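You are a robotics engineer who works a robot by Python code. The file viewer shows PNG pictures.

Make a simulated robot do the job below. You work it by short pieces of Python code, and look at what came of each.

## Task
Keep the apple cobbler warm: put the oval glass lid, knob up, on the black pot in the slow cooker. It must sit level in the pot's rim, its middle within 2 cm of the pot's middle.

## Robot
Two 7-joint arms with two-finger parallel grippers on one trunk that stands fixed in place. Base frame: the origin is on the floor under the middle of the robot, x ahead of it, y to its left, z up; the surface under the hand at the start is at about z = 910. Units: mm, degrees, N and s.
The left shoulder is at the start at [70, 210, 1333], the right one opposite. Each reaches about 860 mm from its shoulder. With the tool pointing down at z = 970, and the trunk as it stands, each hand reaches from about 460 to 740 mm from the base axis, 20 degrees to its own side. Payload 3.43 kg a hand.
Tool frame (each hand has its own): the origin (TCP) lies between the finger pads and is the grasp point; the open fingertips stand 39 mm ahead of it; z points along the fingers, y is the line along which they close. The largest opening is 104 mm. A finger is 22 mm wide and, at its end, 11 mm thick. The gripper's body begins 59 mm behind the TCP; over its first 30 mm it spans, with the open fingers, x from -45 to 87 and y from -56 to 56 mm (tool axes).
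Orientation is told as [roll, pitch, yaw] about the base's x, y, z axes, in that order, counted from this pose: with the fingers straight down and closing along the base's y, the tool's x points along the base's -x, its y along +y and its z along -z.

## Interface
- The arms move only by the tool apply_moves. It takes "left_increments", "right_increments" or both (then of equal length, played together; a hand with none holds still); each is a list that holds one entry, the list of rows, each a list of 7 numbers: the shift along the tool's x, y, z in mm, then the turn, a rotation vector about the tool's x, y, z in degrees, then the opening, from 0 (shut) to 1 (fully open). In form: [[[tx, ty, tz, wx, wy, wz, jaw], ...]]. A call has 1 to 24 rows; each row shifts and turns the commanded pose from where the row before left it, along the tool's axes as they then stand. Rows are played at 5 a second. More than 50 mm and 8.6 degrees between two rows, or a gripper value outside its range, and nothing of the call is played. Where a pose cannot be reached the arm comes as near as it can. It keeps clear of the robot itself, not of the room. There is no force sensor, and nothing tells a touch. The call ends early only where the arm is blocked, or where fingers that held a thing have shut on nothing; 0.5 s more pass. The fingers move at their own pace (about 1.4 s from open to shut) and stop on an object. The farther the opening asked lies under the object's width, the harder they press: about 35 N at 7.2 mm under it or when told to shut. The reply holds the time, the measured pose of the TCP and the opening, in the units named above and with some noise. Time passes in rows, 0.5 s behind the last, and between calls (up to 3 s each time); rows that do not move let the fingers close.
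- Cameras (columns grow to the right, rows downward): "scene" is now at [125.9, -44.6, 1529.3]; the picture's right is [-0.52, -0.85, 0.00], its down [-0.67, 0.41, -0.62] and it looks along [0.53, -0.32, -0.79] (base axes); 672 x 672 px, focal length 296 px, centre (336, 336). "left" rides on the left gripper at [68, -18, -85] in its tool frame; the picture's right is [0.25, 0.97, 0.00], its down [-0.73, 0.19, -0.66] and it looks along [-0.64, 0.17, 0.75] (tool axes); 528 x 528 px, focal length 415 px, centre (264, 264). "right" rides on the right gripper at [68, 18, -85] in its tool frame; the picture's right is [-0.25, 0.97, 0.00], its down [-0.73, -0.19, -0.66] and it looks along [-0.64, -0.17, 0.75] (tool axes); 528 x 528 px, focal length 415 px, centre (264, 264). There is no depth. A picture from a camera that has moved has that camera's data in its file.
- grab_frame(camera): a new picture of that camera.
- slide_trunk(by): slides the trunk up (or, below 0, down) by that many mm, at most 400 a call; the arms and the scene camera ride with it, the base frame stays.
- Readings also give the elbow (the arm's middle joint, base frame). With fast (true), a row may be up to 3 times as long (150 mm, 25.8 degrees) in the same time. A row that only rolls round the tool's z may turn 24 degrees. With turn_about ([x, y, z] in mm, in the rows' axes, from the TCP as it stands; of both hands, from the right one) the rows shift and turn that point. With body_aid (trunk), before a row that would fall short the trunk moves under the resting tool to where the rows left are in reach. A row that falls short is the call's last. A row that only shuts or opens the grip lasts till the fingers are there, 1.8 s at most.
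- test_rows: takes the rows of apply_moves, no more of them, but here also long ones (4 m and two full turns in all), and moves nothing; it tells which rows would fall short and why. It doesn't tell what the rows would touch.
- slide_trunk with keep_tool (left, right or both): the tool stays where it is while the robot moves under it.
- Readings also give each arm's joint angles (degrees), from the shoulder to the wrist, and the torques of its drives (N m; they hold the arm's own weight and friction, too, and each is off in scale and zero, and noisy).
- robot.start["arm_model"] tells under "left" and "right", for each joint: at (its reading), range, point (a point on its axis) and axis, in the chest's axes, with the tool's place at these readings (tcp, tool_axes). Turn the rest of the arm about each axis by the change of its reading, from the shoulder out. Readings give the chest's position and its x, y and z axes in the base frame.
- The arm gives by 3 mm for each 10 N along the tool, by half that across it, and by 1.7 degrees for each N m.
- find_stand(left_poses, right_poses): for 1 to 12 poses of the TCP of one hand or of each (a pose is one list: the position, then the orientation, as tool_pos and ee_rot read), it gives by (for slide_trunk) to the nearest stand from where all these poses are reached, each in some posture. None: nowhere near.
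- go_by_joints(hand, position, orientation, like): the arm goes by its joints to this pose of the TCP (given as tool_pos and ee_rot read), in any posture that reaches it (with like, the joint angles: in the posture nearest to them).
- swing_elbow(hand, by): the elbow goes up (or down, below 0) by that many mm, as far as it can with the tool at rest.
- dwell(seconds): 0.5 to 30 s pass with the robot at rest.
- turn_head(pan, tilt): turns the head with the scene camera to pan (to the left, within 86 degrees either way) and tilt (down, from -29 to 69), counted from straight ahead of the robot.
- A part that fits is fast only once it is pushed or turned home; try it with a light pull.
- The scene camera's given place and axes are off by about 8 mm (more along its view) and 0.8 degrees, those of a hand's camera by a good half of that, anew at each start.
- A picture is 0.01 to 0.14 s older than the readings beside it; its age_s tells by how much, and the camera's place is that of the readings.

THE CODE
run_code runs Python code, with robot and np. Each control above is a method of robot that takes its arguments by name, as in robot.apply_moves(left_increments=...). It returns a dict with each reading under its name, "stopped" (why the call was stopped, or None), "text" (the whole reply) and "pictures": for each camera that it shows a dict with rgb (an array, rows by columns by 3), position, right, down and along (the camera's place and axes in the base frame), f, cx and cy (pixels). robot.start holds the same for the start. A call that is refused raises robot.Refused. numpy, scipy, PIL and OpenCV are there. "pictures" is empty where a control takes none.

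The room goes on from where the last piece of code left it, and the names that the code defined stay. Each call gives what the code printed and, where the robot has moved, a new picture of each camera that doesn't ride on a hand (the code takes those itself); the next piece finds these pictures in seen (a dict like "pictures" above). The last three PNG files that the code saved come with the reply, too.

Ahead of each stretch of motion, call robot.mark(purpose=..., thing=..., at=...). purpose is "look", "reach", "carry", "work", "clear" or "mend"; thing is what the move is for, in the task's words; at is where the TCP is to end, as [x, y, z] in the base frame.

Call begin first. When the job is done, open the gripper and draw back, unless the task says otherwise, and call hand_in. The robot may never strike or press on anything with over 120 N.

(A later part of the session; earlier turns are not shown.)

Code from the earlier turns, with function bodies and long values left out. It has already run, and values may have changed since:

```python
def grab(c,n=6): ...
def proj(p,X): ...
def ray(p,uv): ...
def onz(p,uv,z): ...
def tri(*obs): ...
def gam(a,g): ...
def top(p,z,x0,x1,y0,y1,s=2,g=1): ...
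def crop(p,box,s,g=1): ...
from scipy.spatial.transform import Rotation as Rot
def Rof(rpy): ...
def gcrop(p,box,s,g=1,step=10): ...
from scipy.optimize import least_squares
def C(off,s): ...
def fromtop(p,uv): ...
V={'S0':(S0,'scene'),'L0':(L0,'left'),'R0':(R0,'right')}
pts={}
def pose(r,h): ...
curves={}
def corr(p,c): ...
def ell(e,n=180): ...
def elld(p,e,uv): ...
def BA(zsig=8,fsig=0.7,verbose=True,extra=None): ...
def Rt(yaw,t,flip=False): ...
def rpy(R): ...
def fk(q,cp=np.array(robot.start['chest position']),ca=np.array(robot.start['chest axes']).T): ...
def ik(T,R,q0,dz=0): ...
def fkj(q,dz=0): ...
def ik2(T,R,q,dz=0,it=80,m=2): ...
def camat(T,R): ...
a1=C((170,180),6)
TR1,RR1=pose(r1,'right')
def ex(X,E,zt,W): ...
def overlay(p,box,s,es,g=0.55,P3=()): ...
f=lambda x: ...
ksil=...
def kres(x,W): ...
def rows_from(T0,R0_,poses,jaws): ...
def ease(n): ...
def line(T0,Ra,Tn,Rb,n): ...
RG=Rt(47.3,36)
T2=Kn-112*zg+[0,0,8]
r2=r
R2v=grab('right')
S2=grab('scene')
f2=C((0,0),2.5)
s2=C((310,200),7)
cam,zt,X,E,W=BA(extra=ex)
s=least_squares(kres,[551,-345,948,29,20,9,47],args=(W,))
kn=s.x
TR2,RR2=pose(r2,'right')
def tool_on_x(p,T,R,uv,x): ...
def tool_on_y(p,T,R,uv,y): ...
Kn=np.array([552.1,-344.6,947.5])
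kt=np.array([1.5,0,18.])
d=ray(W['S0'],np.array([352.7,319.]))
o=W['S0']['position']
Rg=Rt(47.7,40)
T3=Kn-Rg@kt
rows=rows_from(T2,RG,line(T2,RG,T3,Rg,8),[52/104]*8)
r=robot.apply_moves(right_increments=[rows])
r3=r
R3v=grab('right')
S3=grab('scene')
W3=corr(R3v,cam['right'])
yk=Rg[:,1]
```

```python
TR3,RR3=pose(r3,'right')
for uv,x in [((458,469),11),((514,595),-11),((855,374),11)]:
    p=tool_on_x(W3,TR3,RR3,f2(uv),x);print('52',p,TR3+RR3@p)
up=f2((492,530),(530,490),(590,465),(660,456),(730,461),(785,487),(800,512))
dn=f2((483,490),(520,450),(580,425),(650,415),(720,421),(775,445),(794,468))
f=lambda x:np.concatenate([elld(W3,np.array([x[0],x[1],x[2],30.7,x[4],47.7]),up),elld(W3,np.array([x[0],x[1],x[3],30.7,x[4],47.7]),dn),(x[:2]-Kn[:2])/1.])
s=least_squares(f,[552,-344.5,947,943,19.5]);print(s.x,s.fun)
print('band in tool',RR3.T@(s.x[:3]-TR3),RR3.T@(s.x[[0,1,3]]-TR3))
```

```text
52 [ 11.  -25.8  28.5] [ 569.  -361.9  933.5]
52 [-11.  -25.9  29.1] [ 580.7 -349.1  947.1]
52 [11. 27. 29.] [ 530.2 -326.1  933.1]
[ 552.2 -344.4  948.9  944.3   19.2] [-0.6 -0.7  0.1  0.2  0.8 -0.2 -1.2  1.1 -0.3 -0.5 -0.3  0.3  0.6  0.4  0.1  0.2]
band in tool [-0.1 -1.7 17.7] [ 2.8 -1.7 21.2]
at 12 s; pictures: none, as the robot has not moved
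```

```python
r=robot.apply_moves(right_increments=[[[0,0,0,0,0,0,0]]]);print(r['right_finger_gap'],r['right_tool_pos'],r['right_ee_rot'],r['stopped']);r4=r
R4v=grab('right',3)
ax=np.array([np.cos(np.radians(47.7)),np.sin(np.radians(47.7)),0])
if 33<r['right_finger_gap']<42:
    T5=T3-70*ax+[0,0,65]
    robot.mark(purpose='carry',thing='oval glass lid',at=[809,-158,1147])
    ps=[(T3-70*ax*(0.5*s+0.5*s*s)+np.array([0,0,65*s]),Rg) for s in ease(8)]
    r=robot.apply_moves(right_increments=[rows_from(T3,Rg,ps,[0]*8)]);print(r['text']);r5=r
    R5v=grab('right');S5=grab('scene')
    crop(R5v,(0,0,528,400),2.5,0.7).save('b.png');crop(S5,(290,240,480,390),6,0.7).save('c.png')
crop(R4v,(0,0,528,400),2.5,0.7).save('a.png')
```

```text
39.5 [544.3, -352.6, 962.9] [0.0, -39.9, 47.5] None
time: 15.2
left_tool_pos: [509.7, 68.2, 1357.9]
left_ee_rot: [0.1, 0.1, 0.0]
left_finger_gap: 104.0
left_joint angles: [139.6, 5.6, -118.6, 76.5, -84.0, 52.5, 150.7]
left_joint torques: [18.91, 2.86, 5.08, -5.17, -0.04, -0.32, 0.1]
left_elbow: [309.5, 218.4, 1593.0]
right_tool_pos: [498.5, -404.0, 1026.2]
right_ee_rot: [0.1, -39.9, 47.5]
right_finger_gap: 6.3
right_joint angles: [95.3, 79.5, -117.2, 98.9, -32.2, 16.1, 65.5]
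right_joint torques: [10.97, -2.07, 8.95, -0.19, 1.35, 0.41, -0.07]
right_elbow: [162.1, -553.8, 1326.8]
right joints allow a turn about the tool's z of: [110.0, -240.0]
trunk travel left (down, up): [-828.0, 112.0]
chest position: [4.9, -3.4, 1333.9]
chest axes: [[1.0, 0.0001, -0.0036], [0.0, 1.0, 0.0021], [0.0036, -0.0021, 1.0]]
head pan, tilt: [-31.2, 51.7]
stopped in row 8 (right hand): the held thing left the tool; the commanded pose is now the measured one
at 15 s; pictures: scene, b.png, c.png, a.png
```

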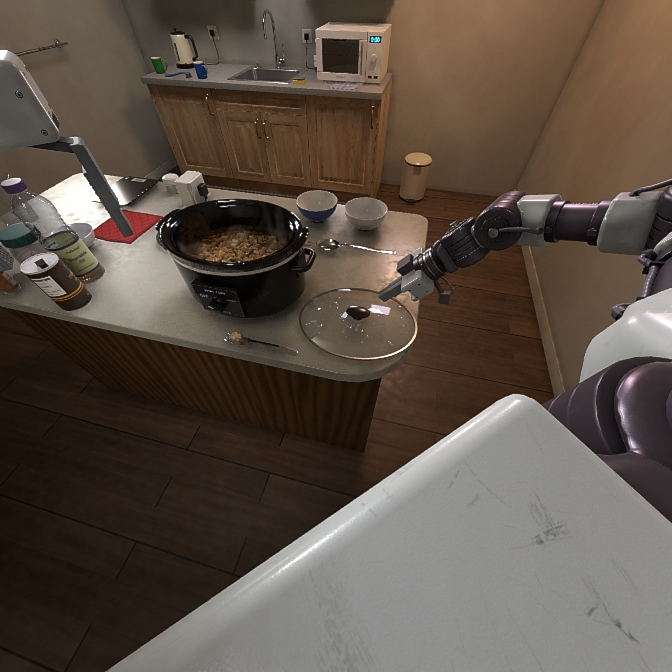

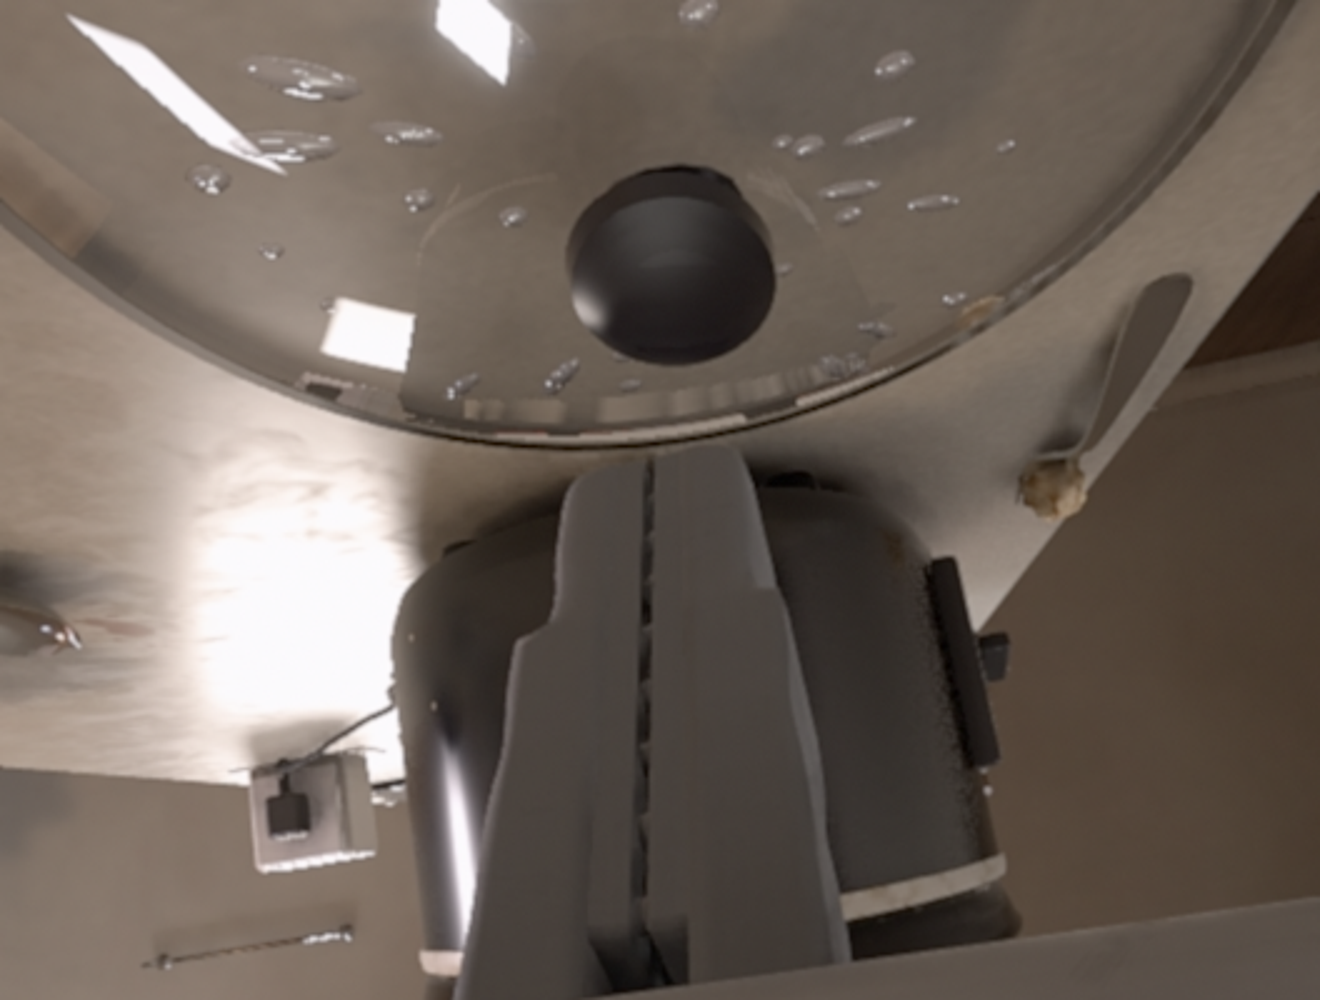

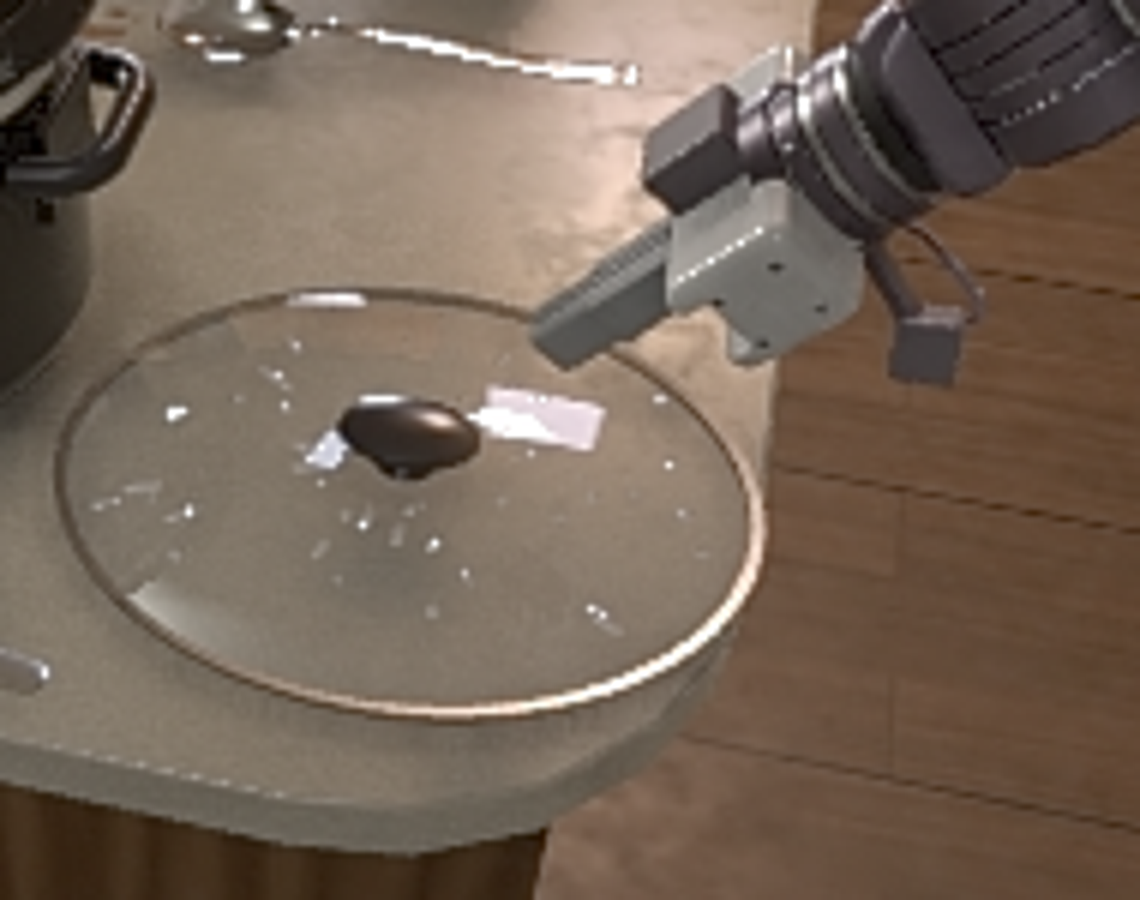

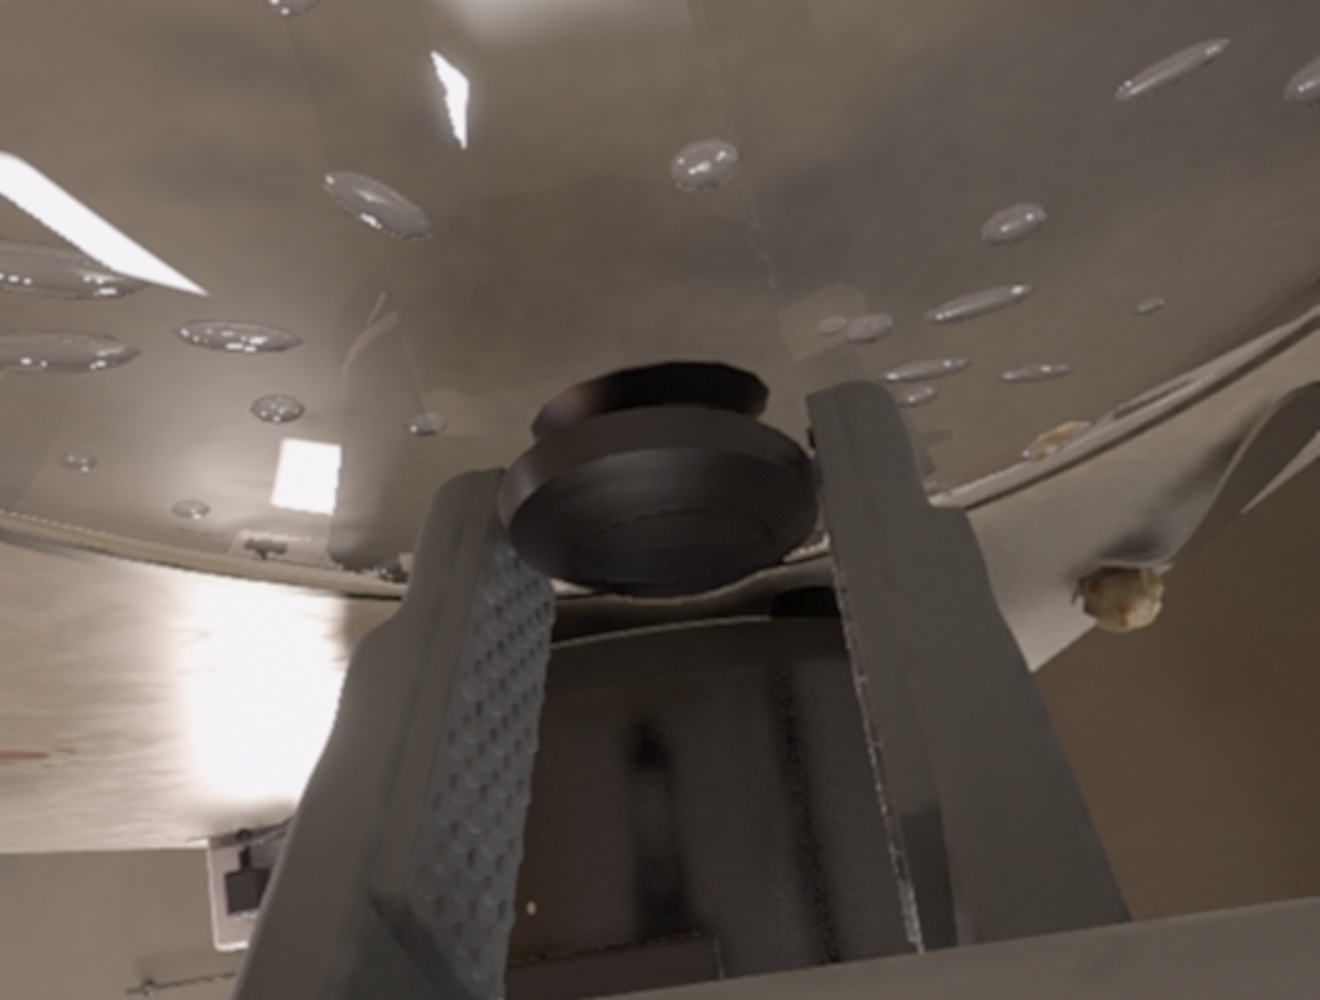

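```python
print(r4['text'])
g=robot.grab_frame(camera='right');print({k:v for k,v in g.items() if k!='pictures'})
W5=corr(R5v,cam['right']);WS5=corr(S5,cam['scene']);W4=corr(R4v,cam['right'])
obs5={'e1':(630,386),'e2':(563,376),'e3':(463,386),'e4':(875,329),'e7':(848,215),'e9':(208,179),'e10':(418,200),'e11':(512,217),'d7':(955,299),'d2':(933,202),'d3':(849,189),'d4':(880,130),'d5':(894,65),'d6':(1006,146)}
L0c=np.array([552.1,-344.3,914.6])
def lidpose(Wv,obs,conv,x0=np.zeros(6),flat=False):
    def f(x):
        Rm=Rot.from_rotvec(np.radians(x[3:])).as_matrix()
        o=[proj(Wv,L0c+x[:3]+Rm@(X[k]-L0c))-conv(uv) for k,uv in obs.items()]
        if flat:o.append(x[2:5]*[1,10,10])
        return np.concatenate(o)
    s=least_squares(f,x0);return s.x,np.abs(s.fun).max()
print(lidpose(W5,obs5,f2),lidpose(W5,obs5,f2,flat=True))
crop(R4v,(150,120,380,280),6,0.55).save('a.png');crop(R3v,(150,120,380,280),6,0.55).save('b.png')
```

```text
time: 13.1
left_tool_pos: [509.6, 67.9, 1358.0]
left_ee_rot: [0.1, 0.1, 0.0]
left_finger_gap: 104.0
left_joint angles: [139.7, 5.6, -118.5, 76.7, -84.0, 52.5, 150.9]
left_joint torques: [19.32, 3.65, 5.23, -5.53, -0.06, -0.32, 0.09]
left_elbow: [310.2, 216.3, 1594.3]
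right_tool_pos: [544.3, -352.6, 962.9]
right_ee_rot: [0.0, -39.9, 47.5]
right_finger_gap: 39.5
right_joint angles: [85.3, 66.2, -119.6, 91.8, -18.7, 11.7, 70.5]
right_joint torques: [14.09, 0.54, 8.04, 0.9, 1.49, 0.83, -0.06]
right_elbow: [236.7, -522.6, 1302.5]
right joints allow a turn about the tool's z of: [110.0, -250.0]
trunk travel left (down, up): [-828.0, 112.0]
chest position: [5.3, -3.4, 1333.9]
chest axes: [[1.0, -0.0001, -0.0039], [0.0001, 1.0, 0.0022], [0.0039, -0.0022, 1.0]]
head pan, tilt: [-31.2, 51.7]
{'stopped': None, 'text': 'taken', 'taken': ''}
(array([-9.4, -8.4,  0.1,  0.2, -0.2, -0.3]), np.float64(1.6020213939206087)) (array([-9.6, -8.5,  0.2,  0. , -0. , -0.3]), np.float64(1.8445465320353946))
at 15 s; pictures: a.png, b.png
```

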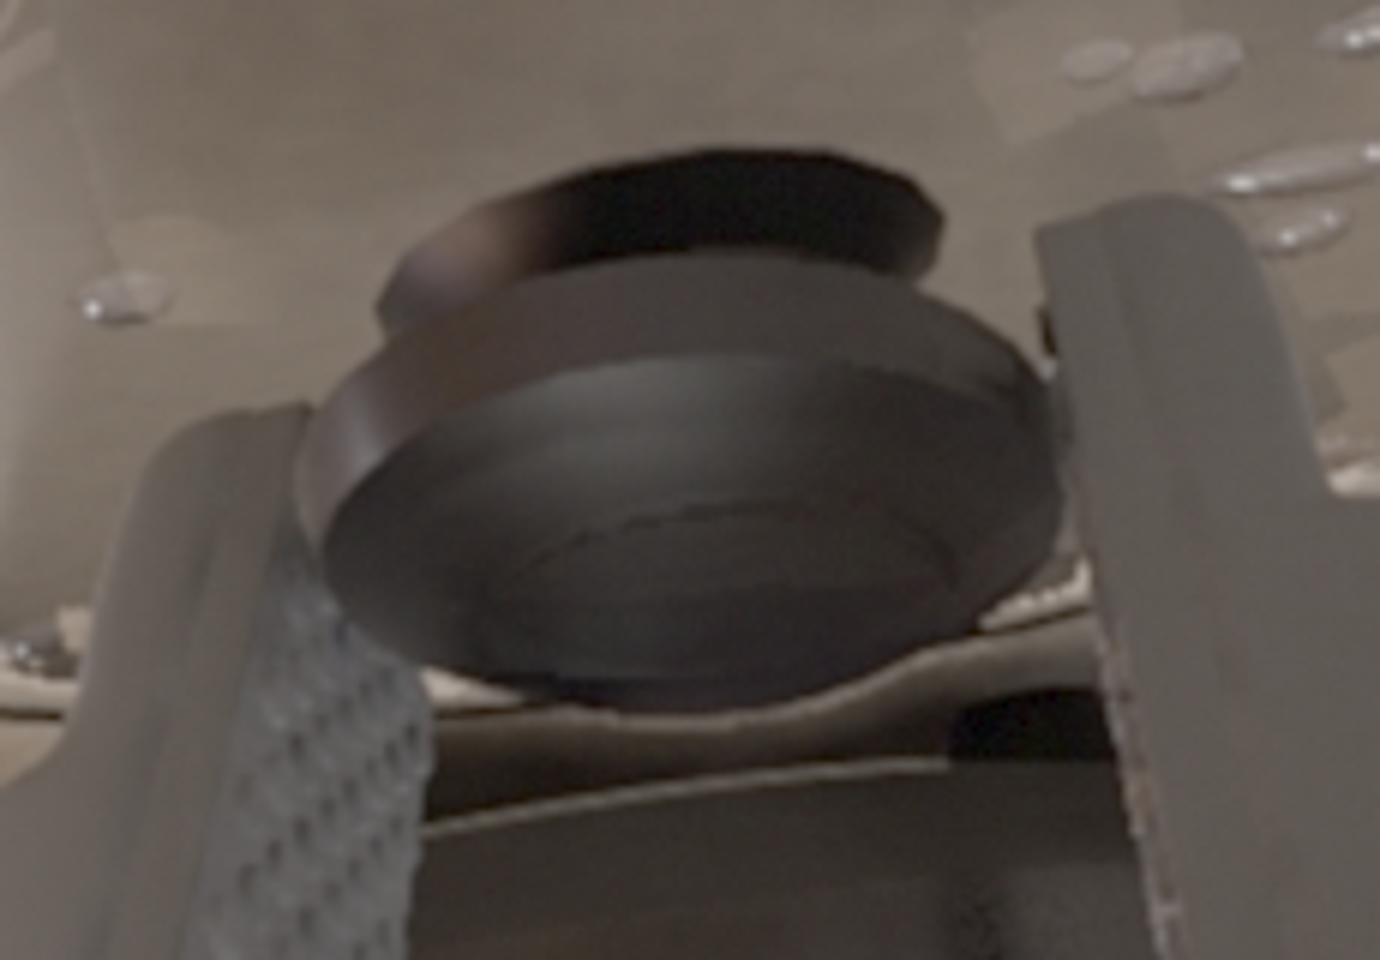

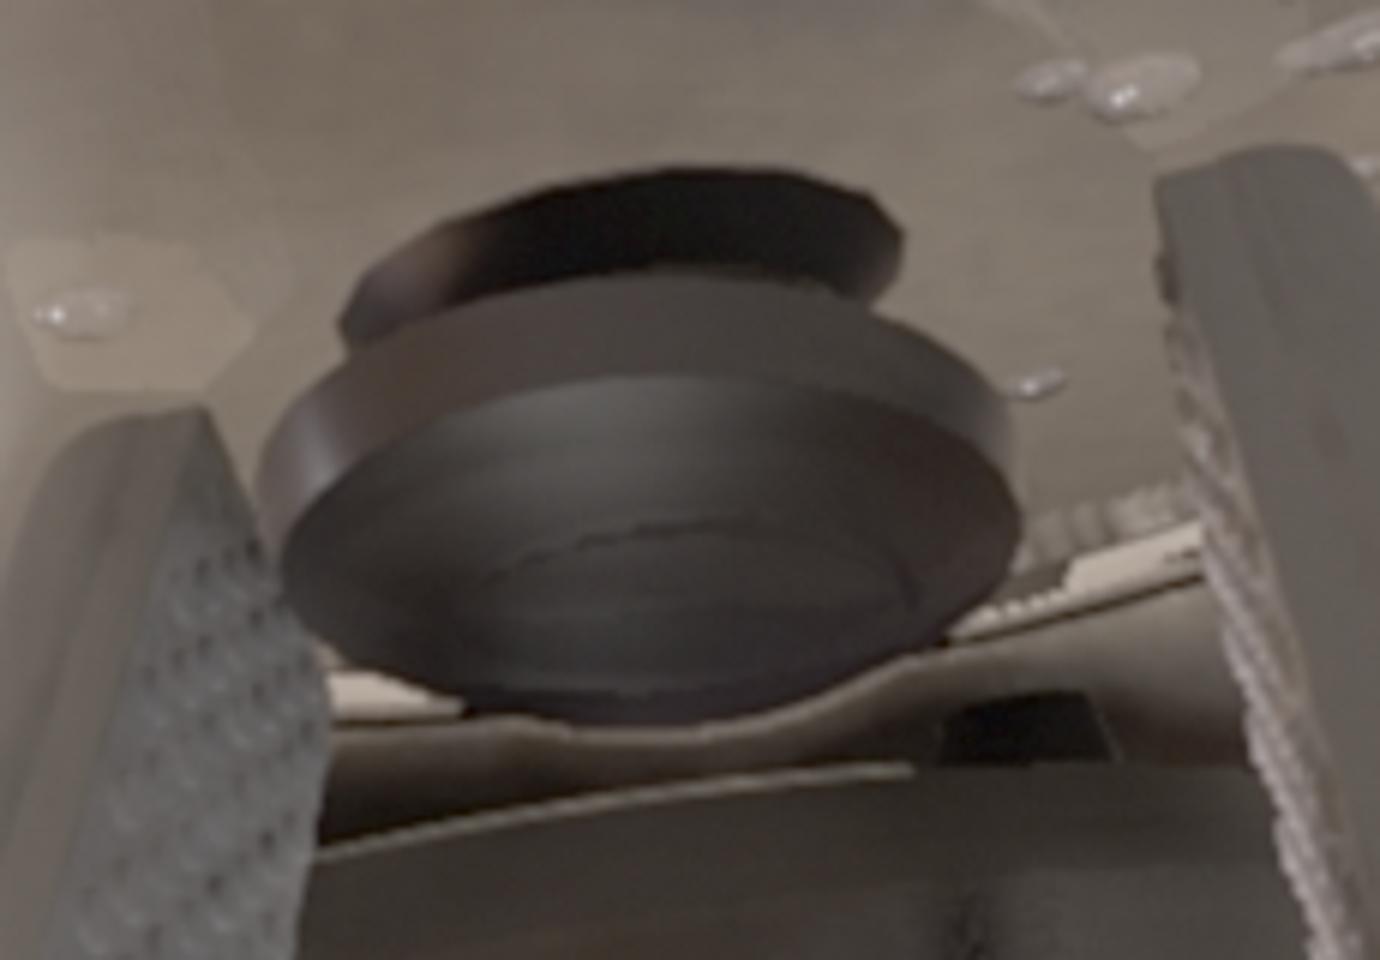

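```python
k6=C((150,120),6)
TR4,RR4=pose(r4,'right');TR5,RR5=pose(r5,'right')
for uv in [(310,402),(1035,230)]:
    p=tool_on_x(W4,TR4,RR4,k6(uv),11);print('39.5',p,TR4+RR4@p)
p=tool_on_x(W4,TR4,RR4,k6((437,715)),-11);print('39.5 upper',p,TR4+RR4@p)
for uv in [(205,405),(1153,178)]:
    p=tool_on_x(W3,TR3,RR3,k6(uv),11);print('52',p,TR3+RR3@p)
print('0',tool_on_x(W5,TR5,RR5,f2((650,459)),11))
# pad edge line in the closed grip (splay?)
for uv in [(812,430),(835,560),(870,720),(920,945)]: print('edge',tool_on_x(W4,TR4,RR4,f2(uv),11))
for uv in [(862,410),(890,510),(930,620),(980,770)]: print('edge52',tool_on_x(W3,TR3,RR3,f2(uv),11))
o3={'e10':(262,414),'e11':(409,430),'d2':(1021,379),'d4':(962,311),'d5':(993,232),'d6':(1132,313)}
o4={'e10':(277,409),'e11':(426,424),'d2':(1036,373),'d4':(978,303),'d5':(1013,222),'d6':(1149,305),'d3':(925,371),'e7':(916,396)}
print(lidpose(W3,o3,f2,flat=True),lidpose(W4,o4,f2,flat=True),lidpose(W3,o3,f2),lidpose(W4,o4,f2))
def force(ra,rb):
    q=np.array(rb['right_joint angles']);p,_,js,axs=fkj(q);J=np.cross(axs,p-js)/1000
    dt=np.array(rb['right_joint torques'])-ra['right_joint torques'];w=np.array([1,1,1,1,3,3,3.])
    return -np.linalg.lstsq(J*w[:,None],dt*w,rcond=None)[0]
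print('force on hand',force(r3,r4))
print(r5['pictures'].keys())
for c,p in r5['pictures'].items():
    if c=='right': crop(p,(0,0,528,400),2,0.7).save('a.png')
    if c=='scene': crop(p,(290,240,480,390),6,0.7).save('b.png');print(p['age_s'])
```

```text
39.5 [ 11.  -18.7  26.6] [ 563.9 -358.8  935.4]
39.5 [11.  21.1 27. ] [ 534.8 -331.8  935.1]
39.5 upper [-11.  -18.7  26.7] [ 575.3 -346.3  949.4]
52 [ 11.  -25.5  28.4] [ 568.7 -361.7  933.5]
52 [11. 27. 29.] [ 530.1 -326.1  933.1]
0 [11.   1.  14.7]
edge [11.  20.8 18.3]
edge [11.  20.2 -8.2]
edge [ 11.   20.1 -30.9]
edge [ 11.   20.1 -52.4]
edge52 [11.  26.5 19.6]
edge52 [11.  26.2 -2.1]
edge52 [ 11.   26.7 -20.3]
edge52 [ 11.   26.9 -38.5]
(array([ 0.5,  0.9, -1.6,  0. , -0. ,  0.1]), np.float64(1.5595610827422501)) (array([-0.6,  1.7, -1.7,  0. , -0. ,  0.3]), np.float64(1.6507406025995233)) (array([ 0.8,  1.3, -1.6,  0.7, -0.5,  0.4]), np.float64(1.1617424678461816)) (array([-0.2,  2. , -1.8,  0.6, -0.5,  0.5]), np.float64(1.3034876932454722))
force on hand [ 0.8 -2.5  0.9]
dict_keys([])
at 15 s; pictures: none, as the robot has not moved
```

```python
Kb=np.array([542.6,-353.0,946.6]);kt=np.array([2.4,1.8,16.6])
Rg=Rt(47.4,40);T6=Kb-Rg@kt;print(T6)
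robot.mark(purpose='mend',thing='oval glass lid',at=T6.tolist())
rows=rows_from(TR5,RR5,line(TR5,RR5,T6,Rg,10),[48/104]*10)
r=robot.apply_moves(right_increments=[rows]);print(r['text']);r6=r
R6v=grab('right');W6=corr(R6v,cam['right'])
overlay(W6,(0,0,528,400),2.5,[np.array([542.6,-353,948.9,30.7,19.3,47.4])],0.7).save('a.png')
```

```text
[ 537.9 -360.7  960.9]
time: 17.5
left_tool_pos: [509.6, 68.3, 1358.0]
left_ee_rot: [0.1, 0.1, 0.0]
left_finger_gap: 104.0
left_joint angles: [139.7, 5.6, -118.5, 76.7, -84.0, 52.5, 150.9]
left_joint torques: [18.9, 3.13, 5.09, -5.14, -0.06, -0.27, 0.08]
left_elbow: [313.2, 216.0, 1595.0]
right_tool_pos: [538.4, -361.3, 961.8]
right_ee_rot: [0.3, -40.0, 47.5]
right_finger_gap: 47.8
right_joint angles: [83.2, 67.8, -116.9, 91.4, -19.9, 12.7, 68.8]
right_joint torques: [13.03, 0.76, 8.15, 0.55, 1.3, 0.22, -0.08]
right_elbow: [228.5, -527.8, 1298.8]
right joints allow a turn about the tool's z of: [110.0, -250.0]
trunk travel left (down, up): [-828.0, 112.0]
chest position: [5.3, -3.0, 1334.0]
chest axes: [[1.0, -0.0001, -0.0039], [0.0001, 1.0, 0.0019], [0.0039, -0.0019, 1.0]]
head pan, tilt: [-31.2, 51.7]
at 17 s; pictures: scene, a.png
```

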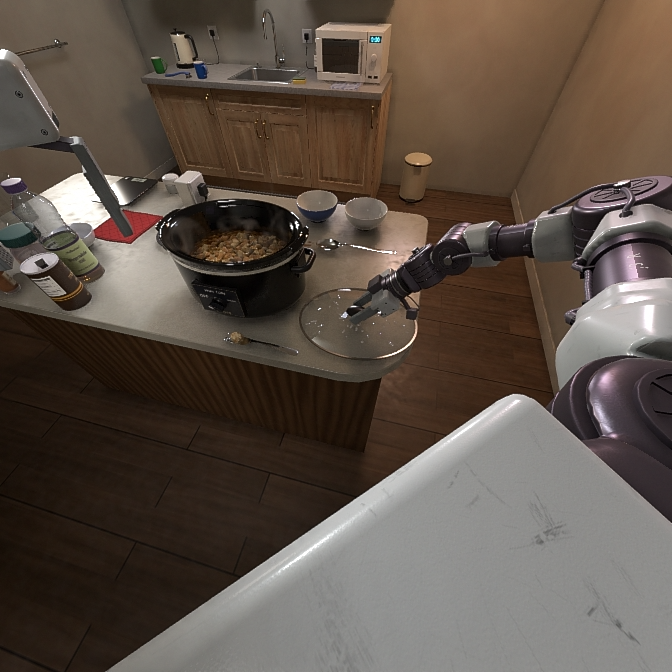

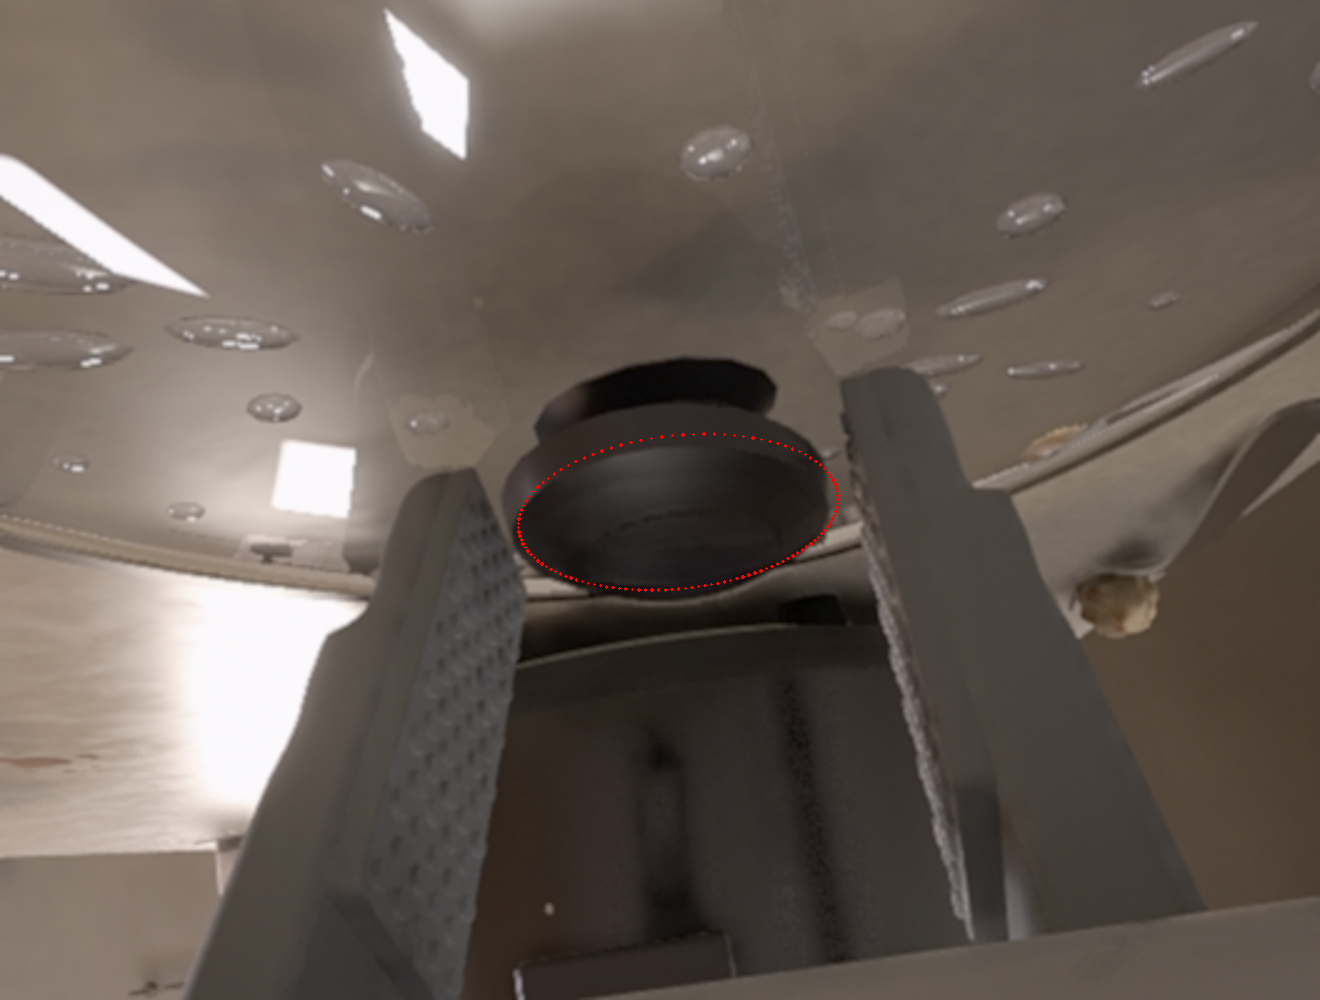

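```python
TR6,RR6=pose(r6,'right')
o6={'e10':(274,407),'e11':(427,423),'d2':(1045,369),'d4':(992,297),'d5':(1031,214),'d6':(1165,300)}
x,e=lidpose(W6,o6,f2,flat=True);print(x,e,'band mid in tool',RR6.T@(np.array([552.1,-344.5,946.6])+x[:3]-[0.4,0.8,-1.6]-TR6))
dn_=Rg.T@np.array([0,0,-0.8]);T6b=T6+[0,0,-0.8]
r=robot.apply_moves(right_increments=[[[*map(float,dn_),0,0,0,0]]+[[0,0,0,0,0,0,0]]*5]);print(r['text']);r7=r
R7v=grab('right');W7=corr(R7v,cam['right'])
crop(R7v,(0,0,528,400),2.5,0.7).save('a.png');crop(R7v,(150,120,380,280),6,0.55).save('b.png')
```

```text
[-8.9 -8.8 -0.3  0.  -0.   0.1] 1.023618231564683 band mid in tool [ 2.6  1.5 16. ]
time: 19.2
left_tool_pos: [509.2, 68.3, 1358.1]
left_ee_rot: [0.1, 0.1, 0.0]
left_finger_gap: 104.0
left_joint angles: [139.7, 5.5, -118.6, 76.6, -84.0, 52.5, 150.8]
left_joint torques: [19.04, 2.99, 4.75, -5.34, -0.06, -0.29, 0.08]
left_elbow: [311.5, 217.5, 1596.5]
right_tool_pos: [537.9, -360.8, 961.0]
right_ee_rot: [-0.1, -40.0, 47.7]
right_finger_gap: 39.5
right_joint angles: [83.0, 67.8, -116.8, 91.5, -19.6, 12.4, 68.6]
right_joint torques: [14.27, 2.68, 8.23, -1.03, 1.46, -0.19, -0.03]
right_elbow: [225.1, -527.4, 1301.3]
right joints allow a turn about the tool's z of: [110.0, -250.0]
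trunk travel left (down, up): [-828.0, 112.0]
chest position: [4.8, -2.5, 1333.9]
chest axes: [[1.0, 0.0, -0.0035], [0.0, 1.0, 0.0015], [0.0035, -0.0015, 1.0]]
head pan, tilt: [-31.2, 51.7]
at 19 s; pictures: scene, a.png, b.png
```

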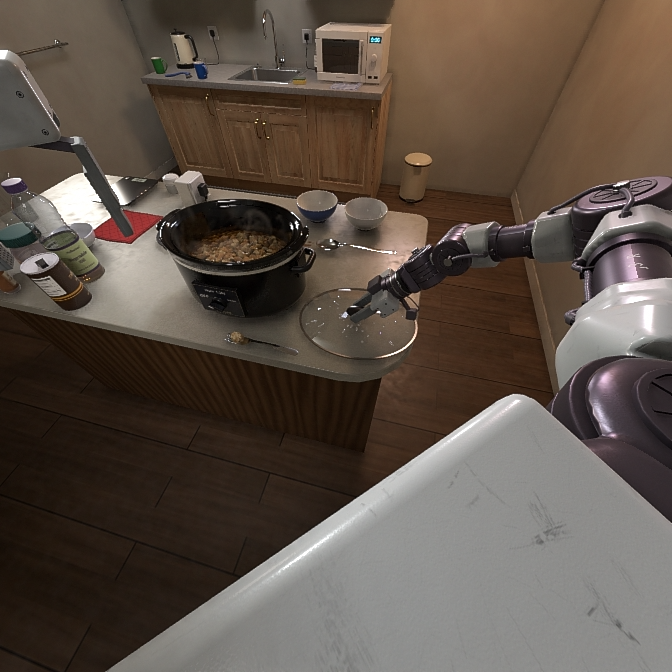

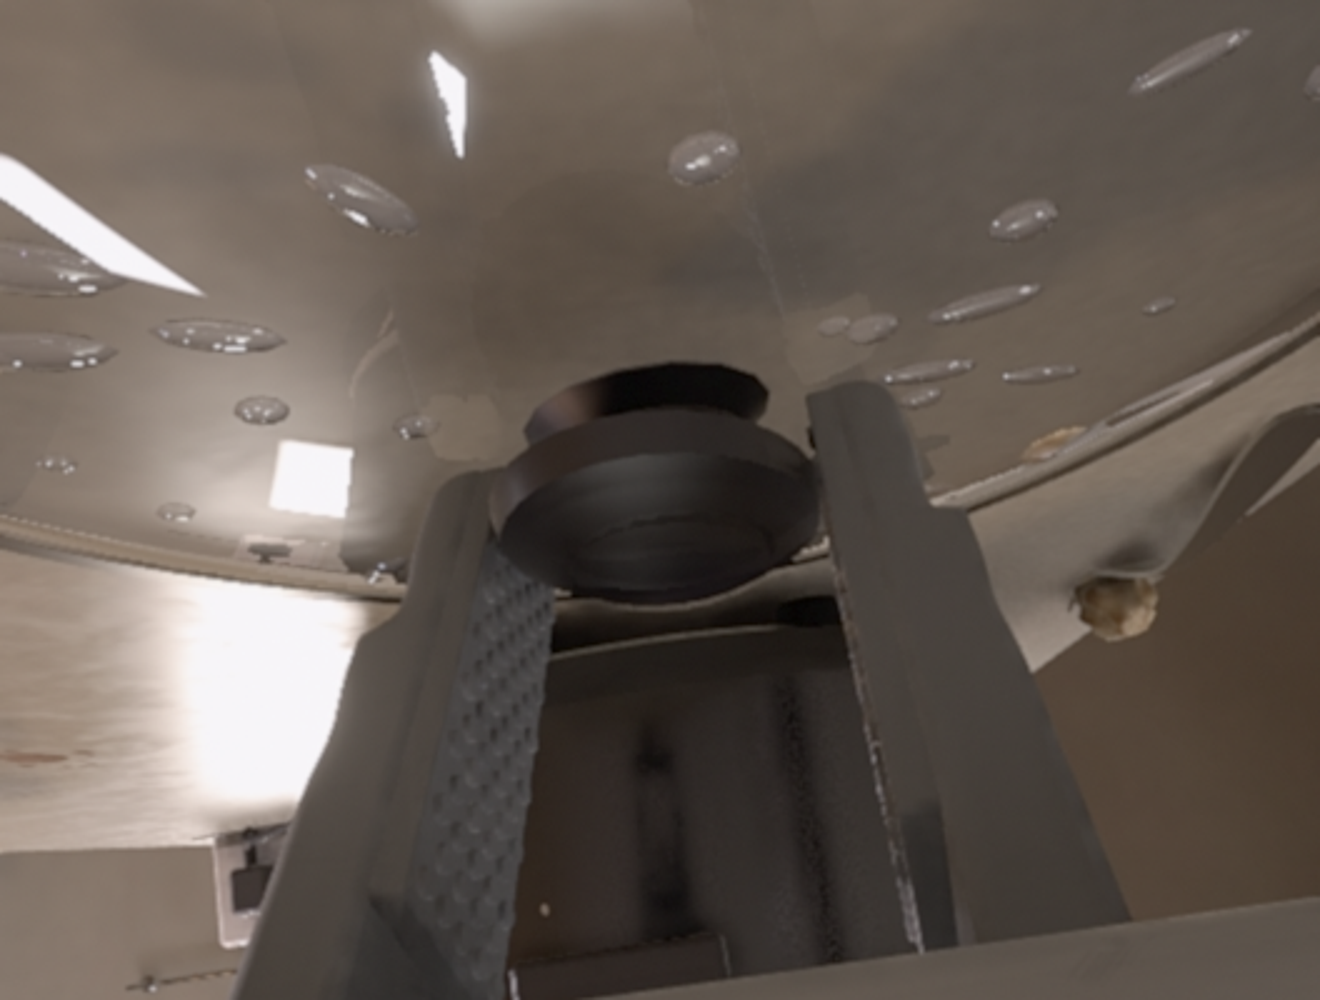

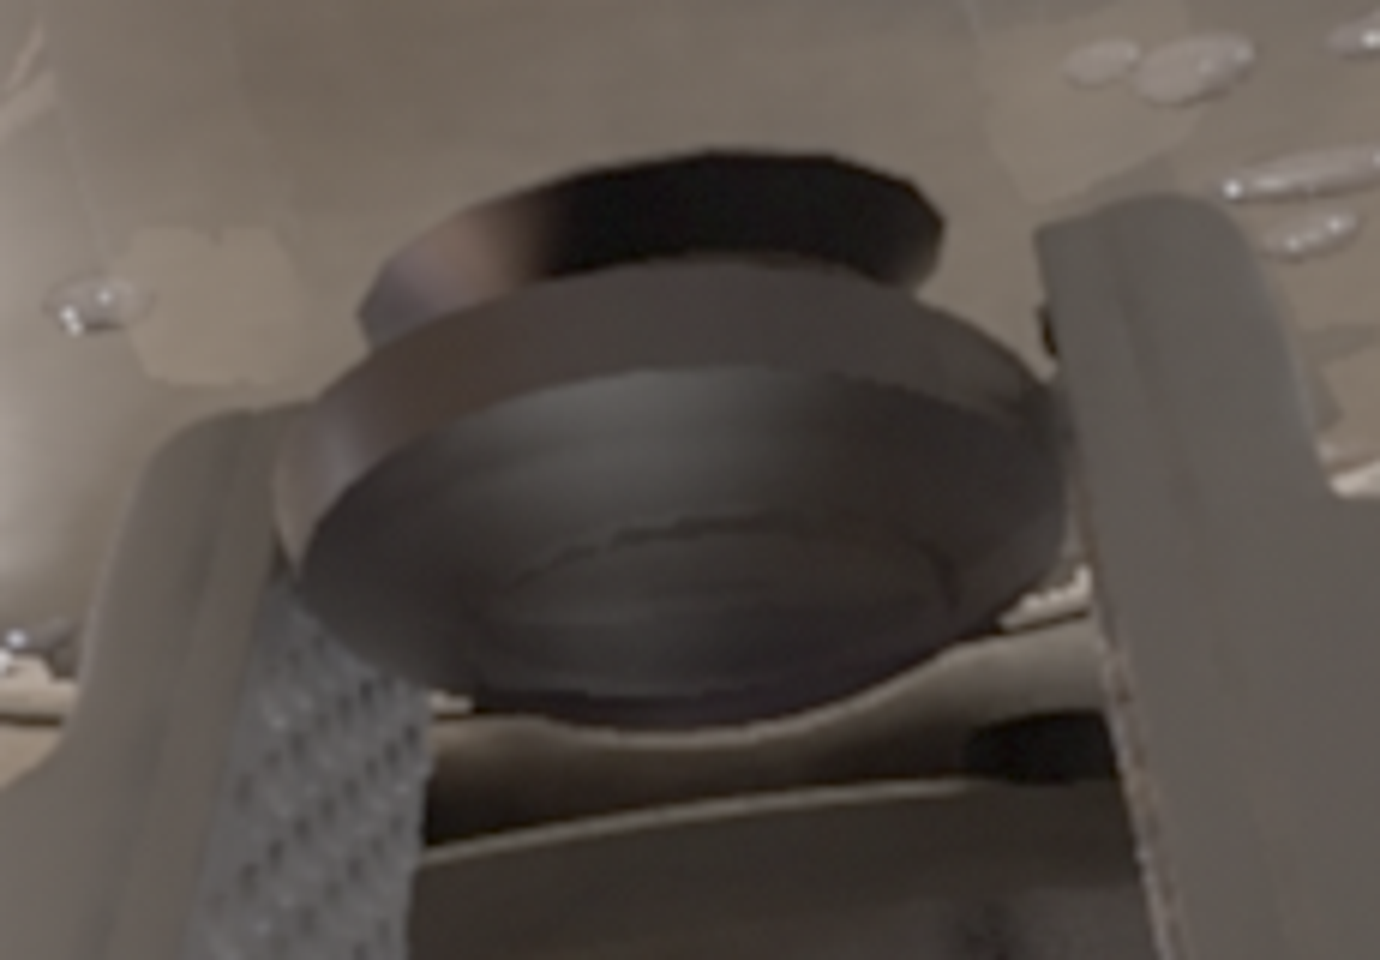

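```python
T8=T6b+[0,0,9]
robot.mark(purpose='carry',thing='oval glass lid',at=[812,-158,1146])
r=robot.apply_moves(right_increments=[rows_from(T6b,Rg,line(T6b,Rg,T8,Rg,4),[0]*4)]);print(r['text']);r8=r
R8v=grab('right');W8=corr(R8v,cam['right']);S8=grab('scene')
crop(R8v,(0,0,528,400),2.5,0.7).save('a.png');crop(R8v,(150,120,380,280),6,0.55).save('b.png')
print('force',force(r7,r8))
```

```text
time: 20.9
left_tool_pos: [509.8, 68.1, 1358.0]
left_ee_rot: [0.1, 0.1, 0.0]
left_finger_gap: 104.0
left_joint angles: [139.7, 5.7, -118.4, 76.8, -84.0, 52.4, 150.9]
left_joint torques: [19.15, 3.41, 5.15, -5.44, -0.02, -0.29, 0.09]
left_elbow: [310.9, 217.6, 1596.8]
right_tool_pos: [538.1, -359.9, 969.8]
right_ee_rot: [0.0, -39.9, 47.6]
right_finger_gap: 39.5
right_joint angles: [84.4, 68.5, -116.3, 92.7, -21.5, 12.2, 68.9]
right_joint torques: [16.8, 0.94, 11.33, 0.17, 2.6, 0.61, -0.08]
right_elbow: [222.5, -530.7, 1304.7]
right joints allow a turn about the tool's z of: [110.0, -250.0]
trunk travel left (down, up): [-828.0, 112.0]
chest position: [6.8, -3.5, 1333.8]
chest axes: [[1.0, 0.0, -0.0045], [0.0, 1.0, 0.0023], [0.0045, -0.0023, 1.0]]
head pan, tilt: [-31.2, 51.7]
force [-0.4 -3.3 -5.5]
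at 21 s; pictures: scene, a.png, b.png
```

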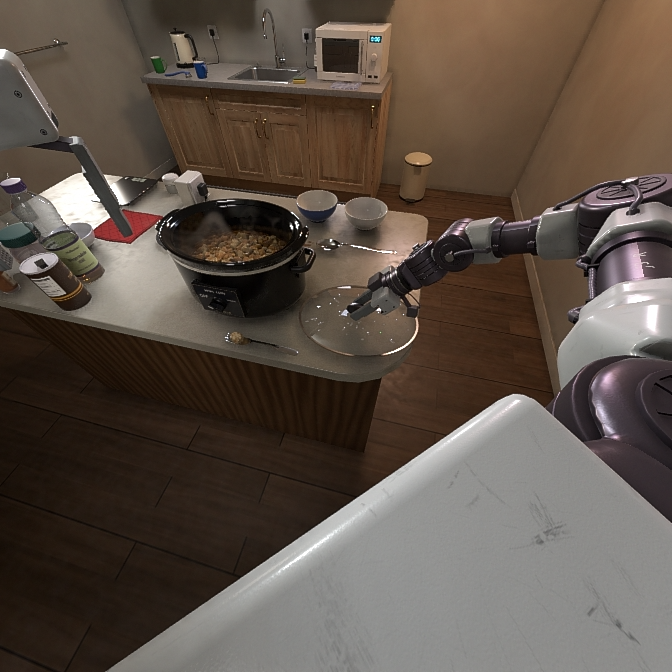

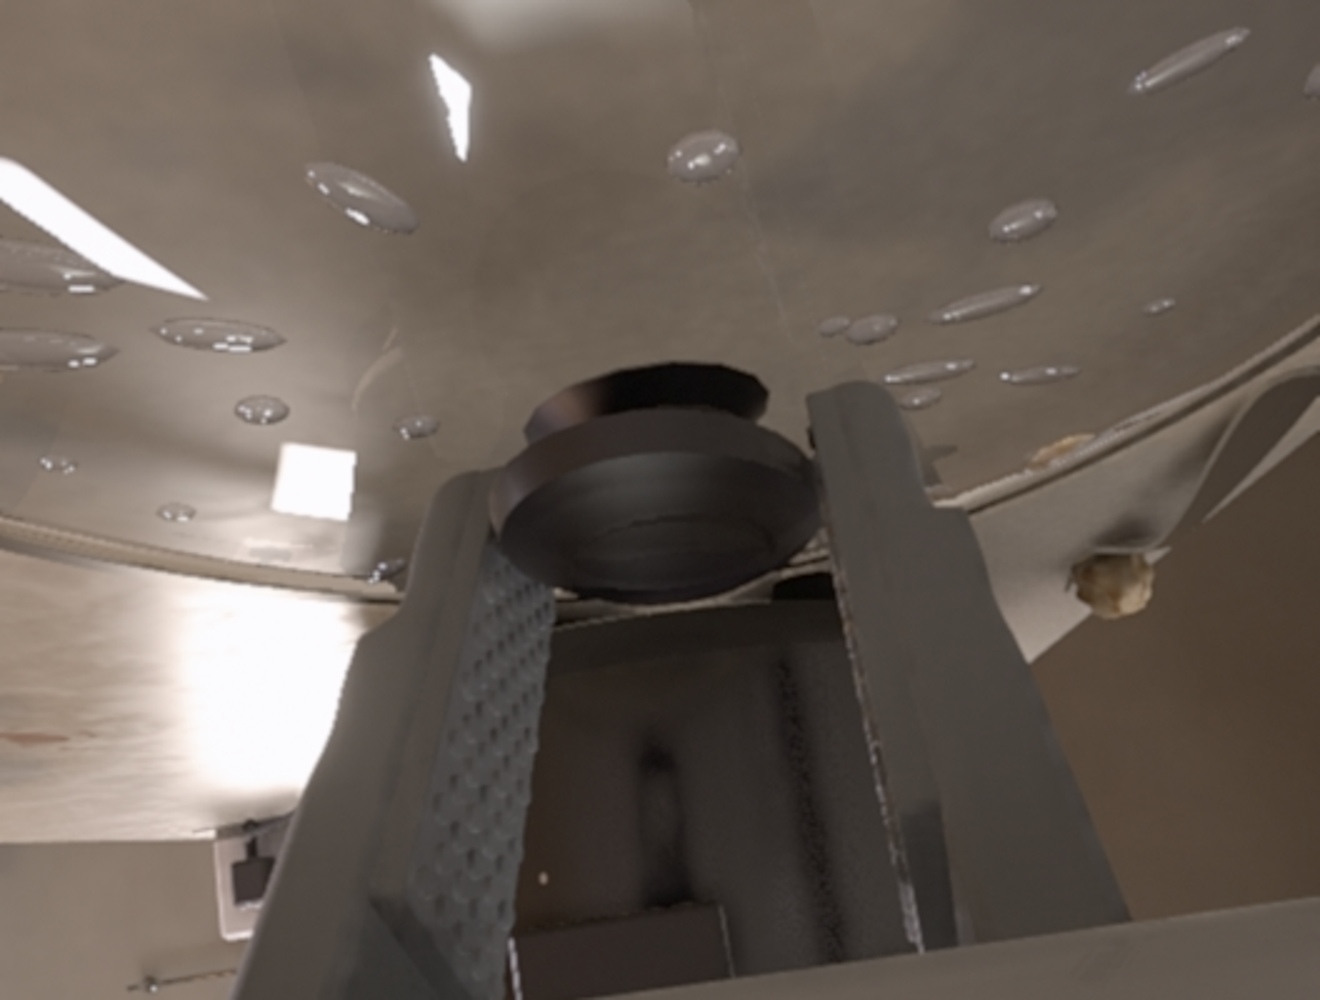

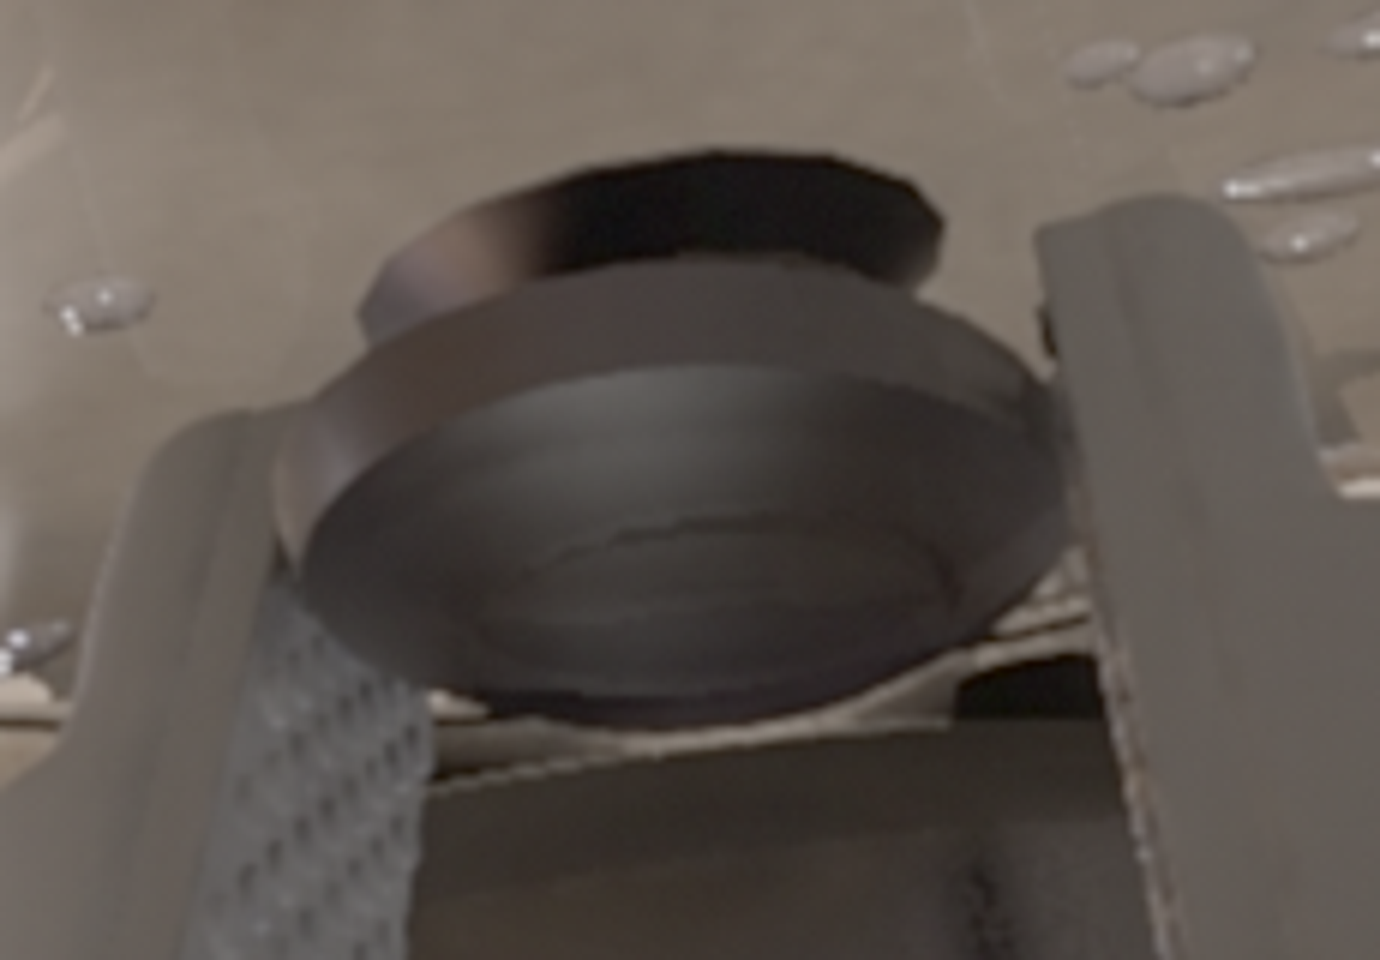

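```python
T9=T8-72*ax+[0,0,25]
ps=[(T8-72*ax*np.sin(s*np.pi/2)+np.array([0,0,25*(1-np.cos(s*np.pi/2))]),Rg) for s in ease(10)]
r=robot.apply_moves(right_increments=[rows_from(T8,Rg,ps,[0]*10)]);print(r['text']);r9=r
R9v=grab('right');W9=corr(R9v,cam['right']);S9=grab('scene')
crop(R9v,(0,0,528,400),2.5,0.7).save('a.png');crop(S9,(270,220,480,390),6,0.7).save('b.png')
```

```text
time: 23.2
left_tool_pos: [509.9, 67.9, 1357.8]
left_ee_rot: [0.1, 0.1, 0.0]
left_finger_gap: 104.0
left_joint angles: [139.7, 5.7, -118.5, 76.7, -84.0, 52.4, 150.8]
left_joint torques: [19.25, 3.11, 4.96, -5.39, -0.01, -0.23, 0.09]
left_elbow: [312.5, 219.1, 1593.5]
right_tool_pos: [489.5, -412.2, 995.7]
right_ee_rot: [0.1, -40.0, 47.7]
right_finger_gap: 39.5
right_joint angles: [87.7, 79.6, -115.3, 96.6, -27.6, 16.5, 62.7]
right_joint torques: [14.17, 1.1, 11.28, 0.66, 2.26, 0.69, -0.05]
right_elbow: [160.8, -553.9, 1320.9]
right joints allow a turn about the tool's z of: [110.0, -240.0]
trunk travel left (down, up): [-828.0, 112.0]
chest position: [6.4, -3.9, 1333.8]
chest axes: [[1.0, 0.0, -0.0041], [0.0, 1.0, 0.0026], [0.0041, -0.0026, 1.0]]
head pan, tilt: [-31.2, 51.7]
at 23 s; pictures: scene, a.png, b.png
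```

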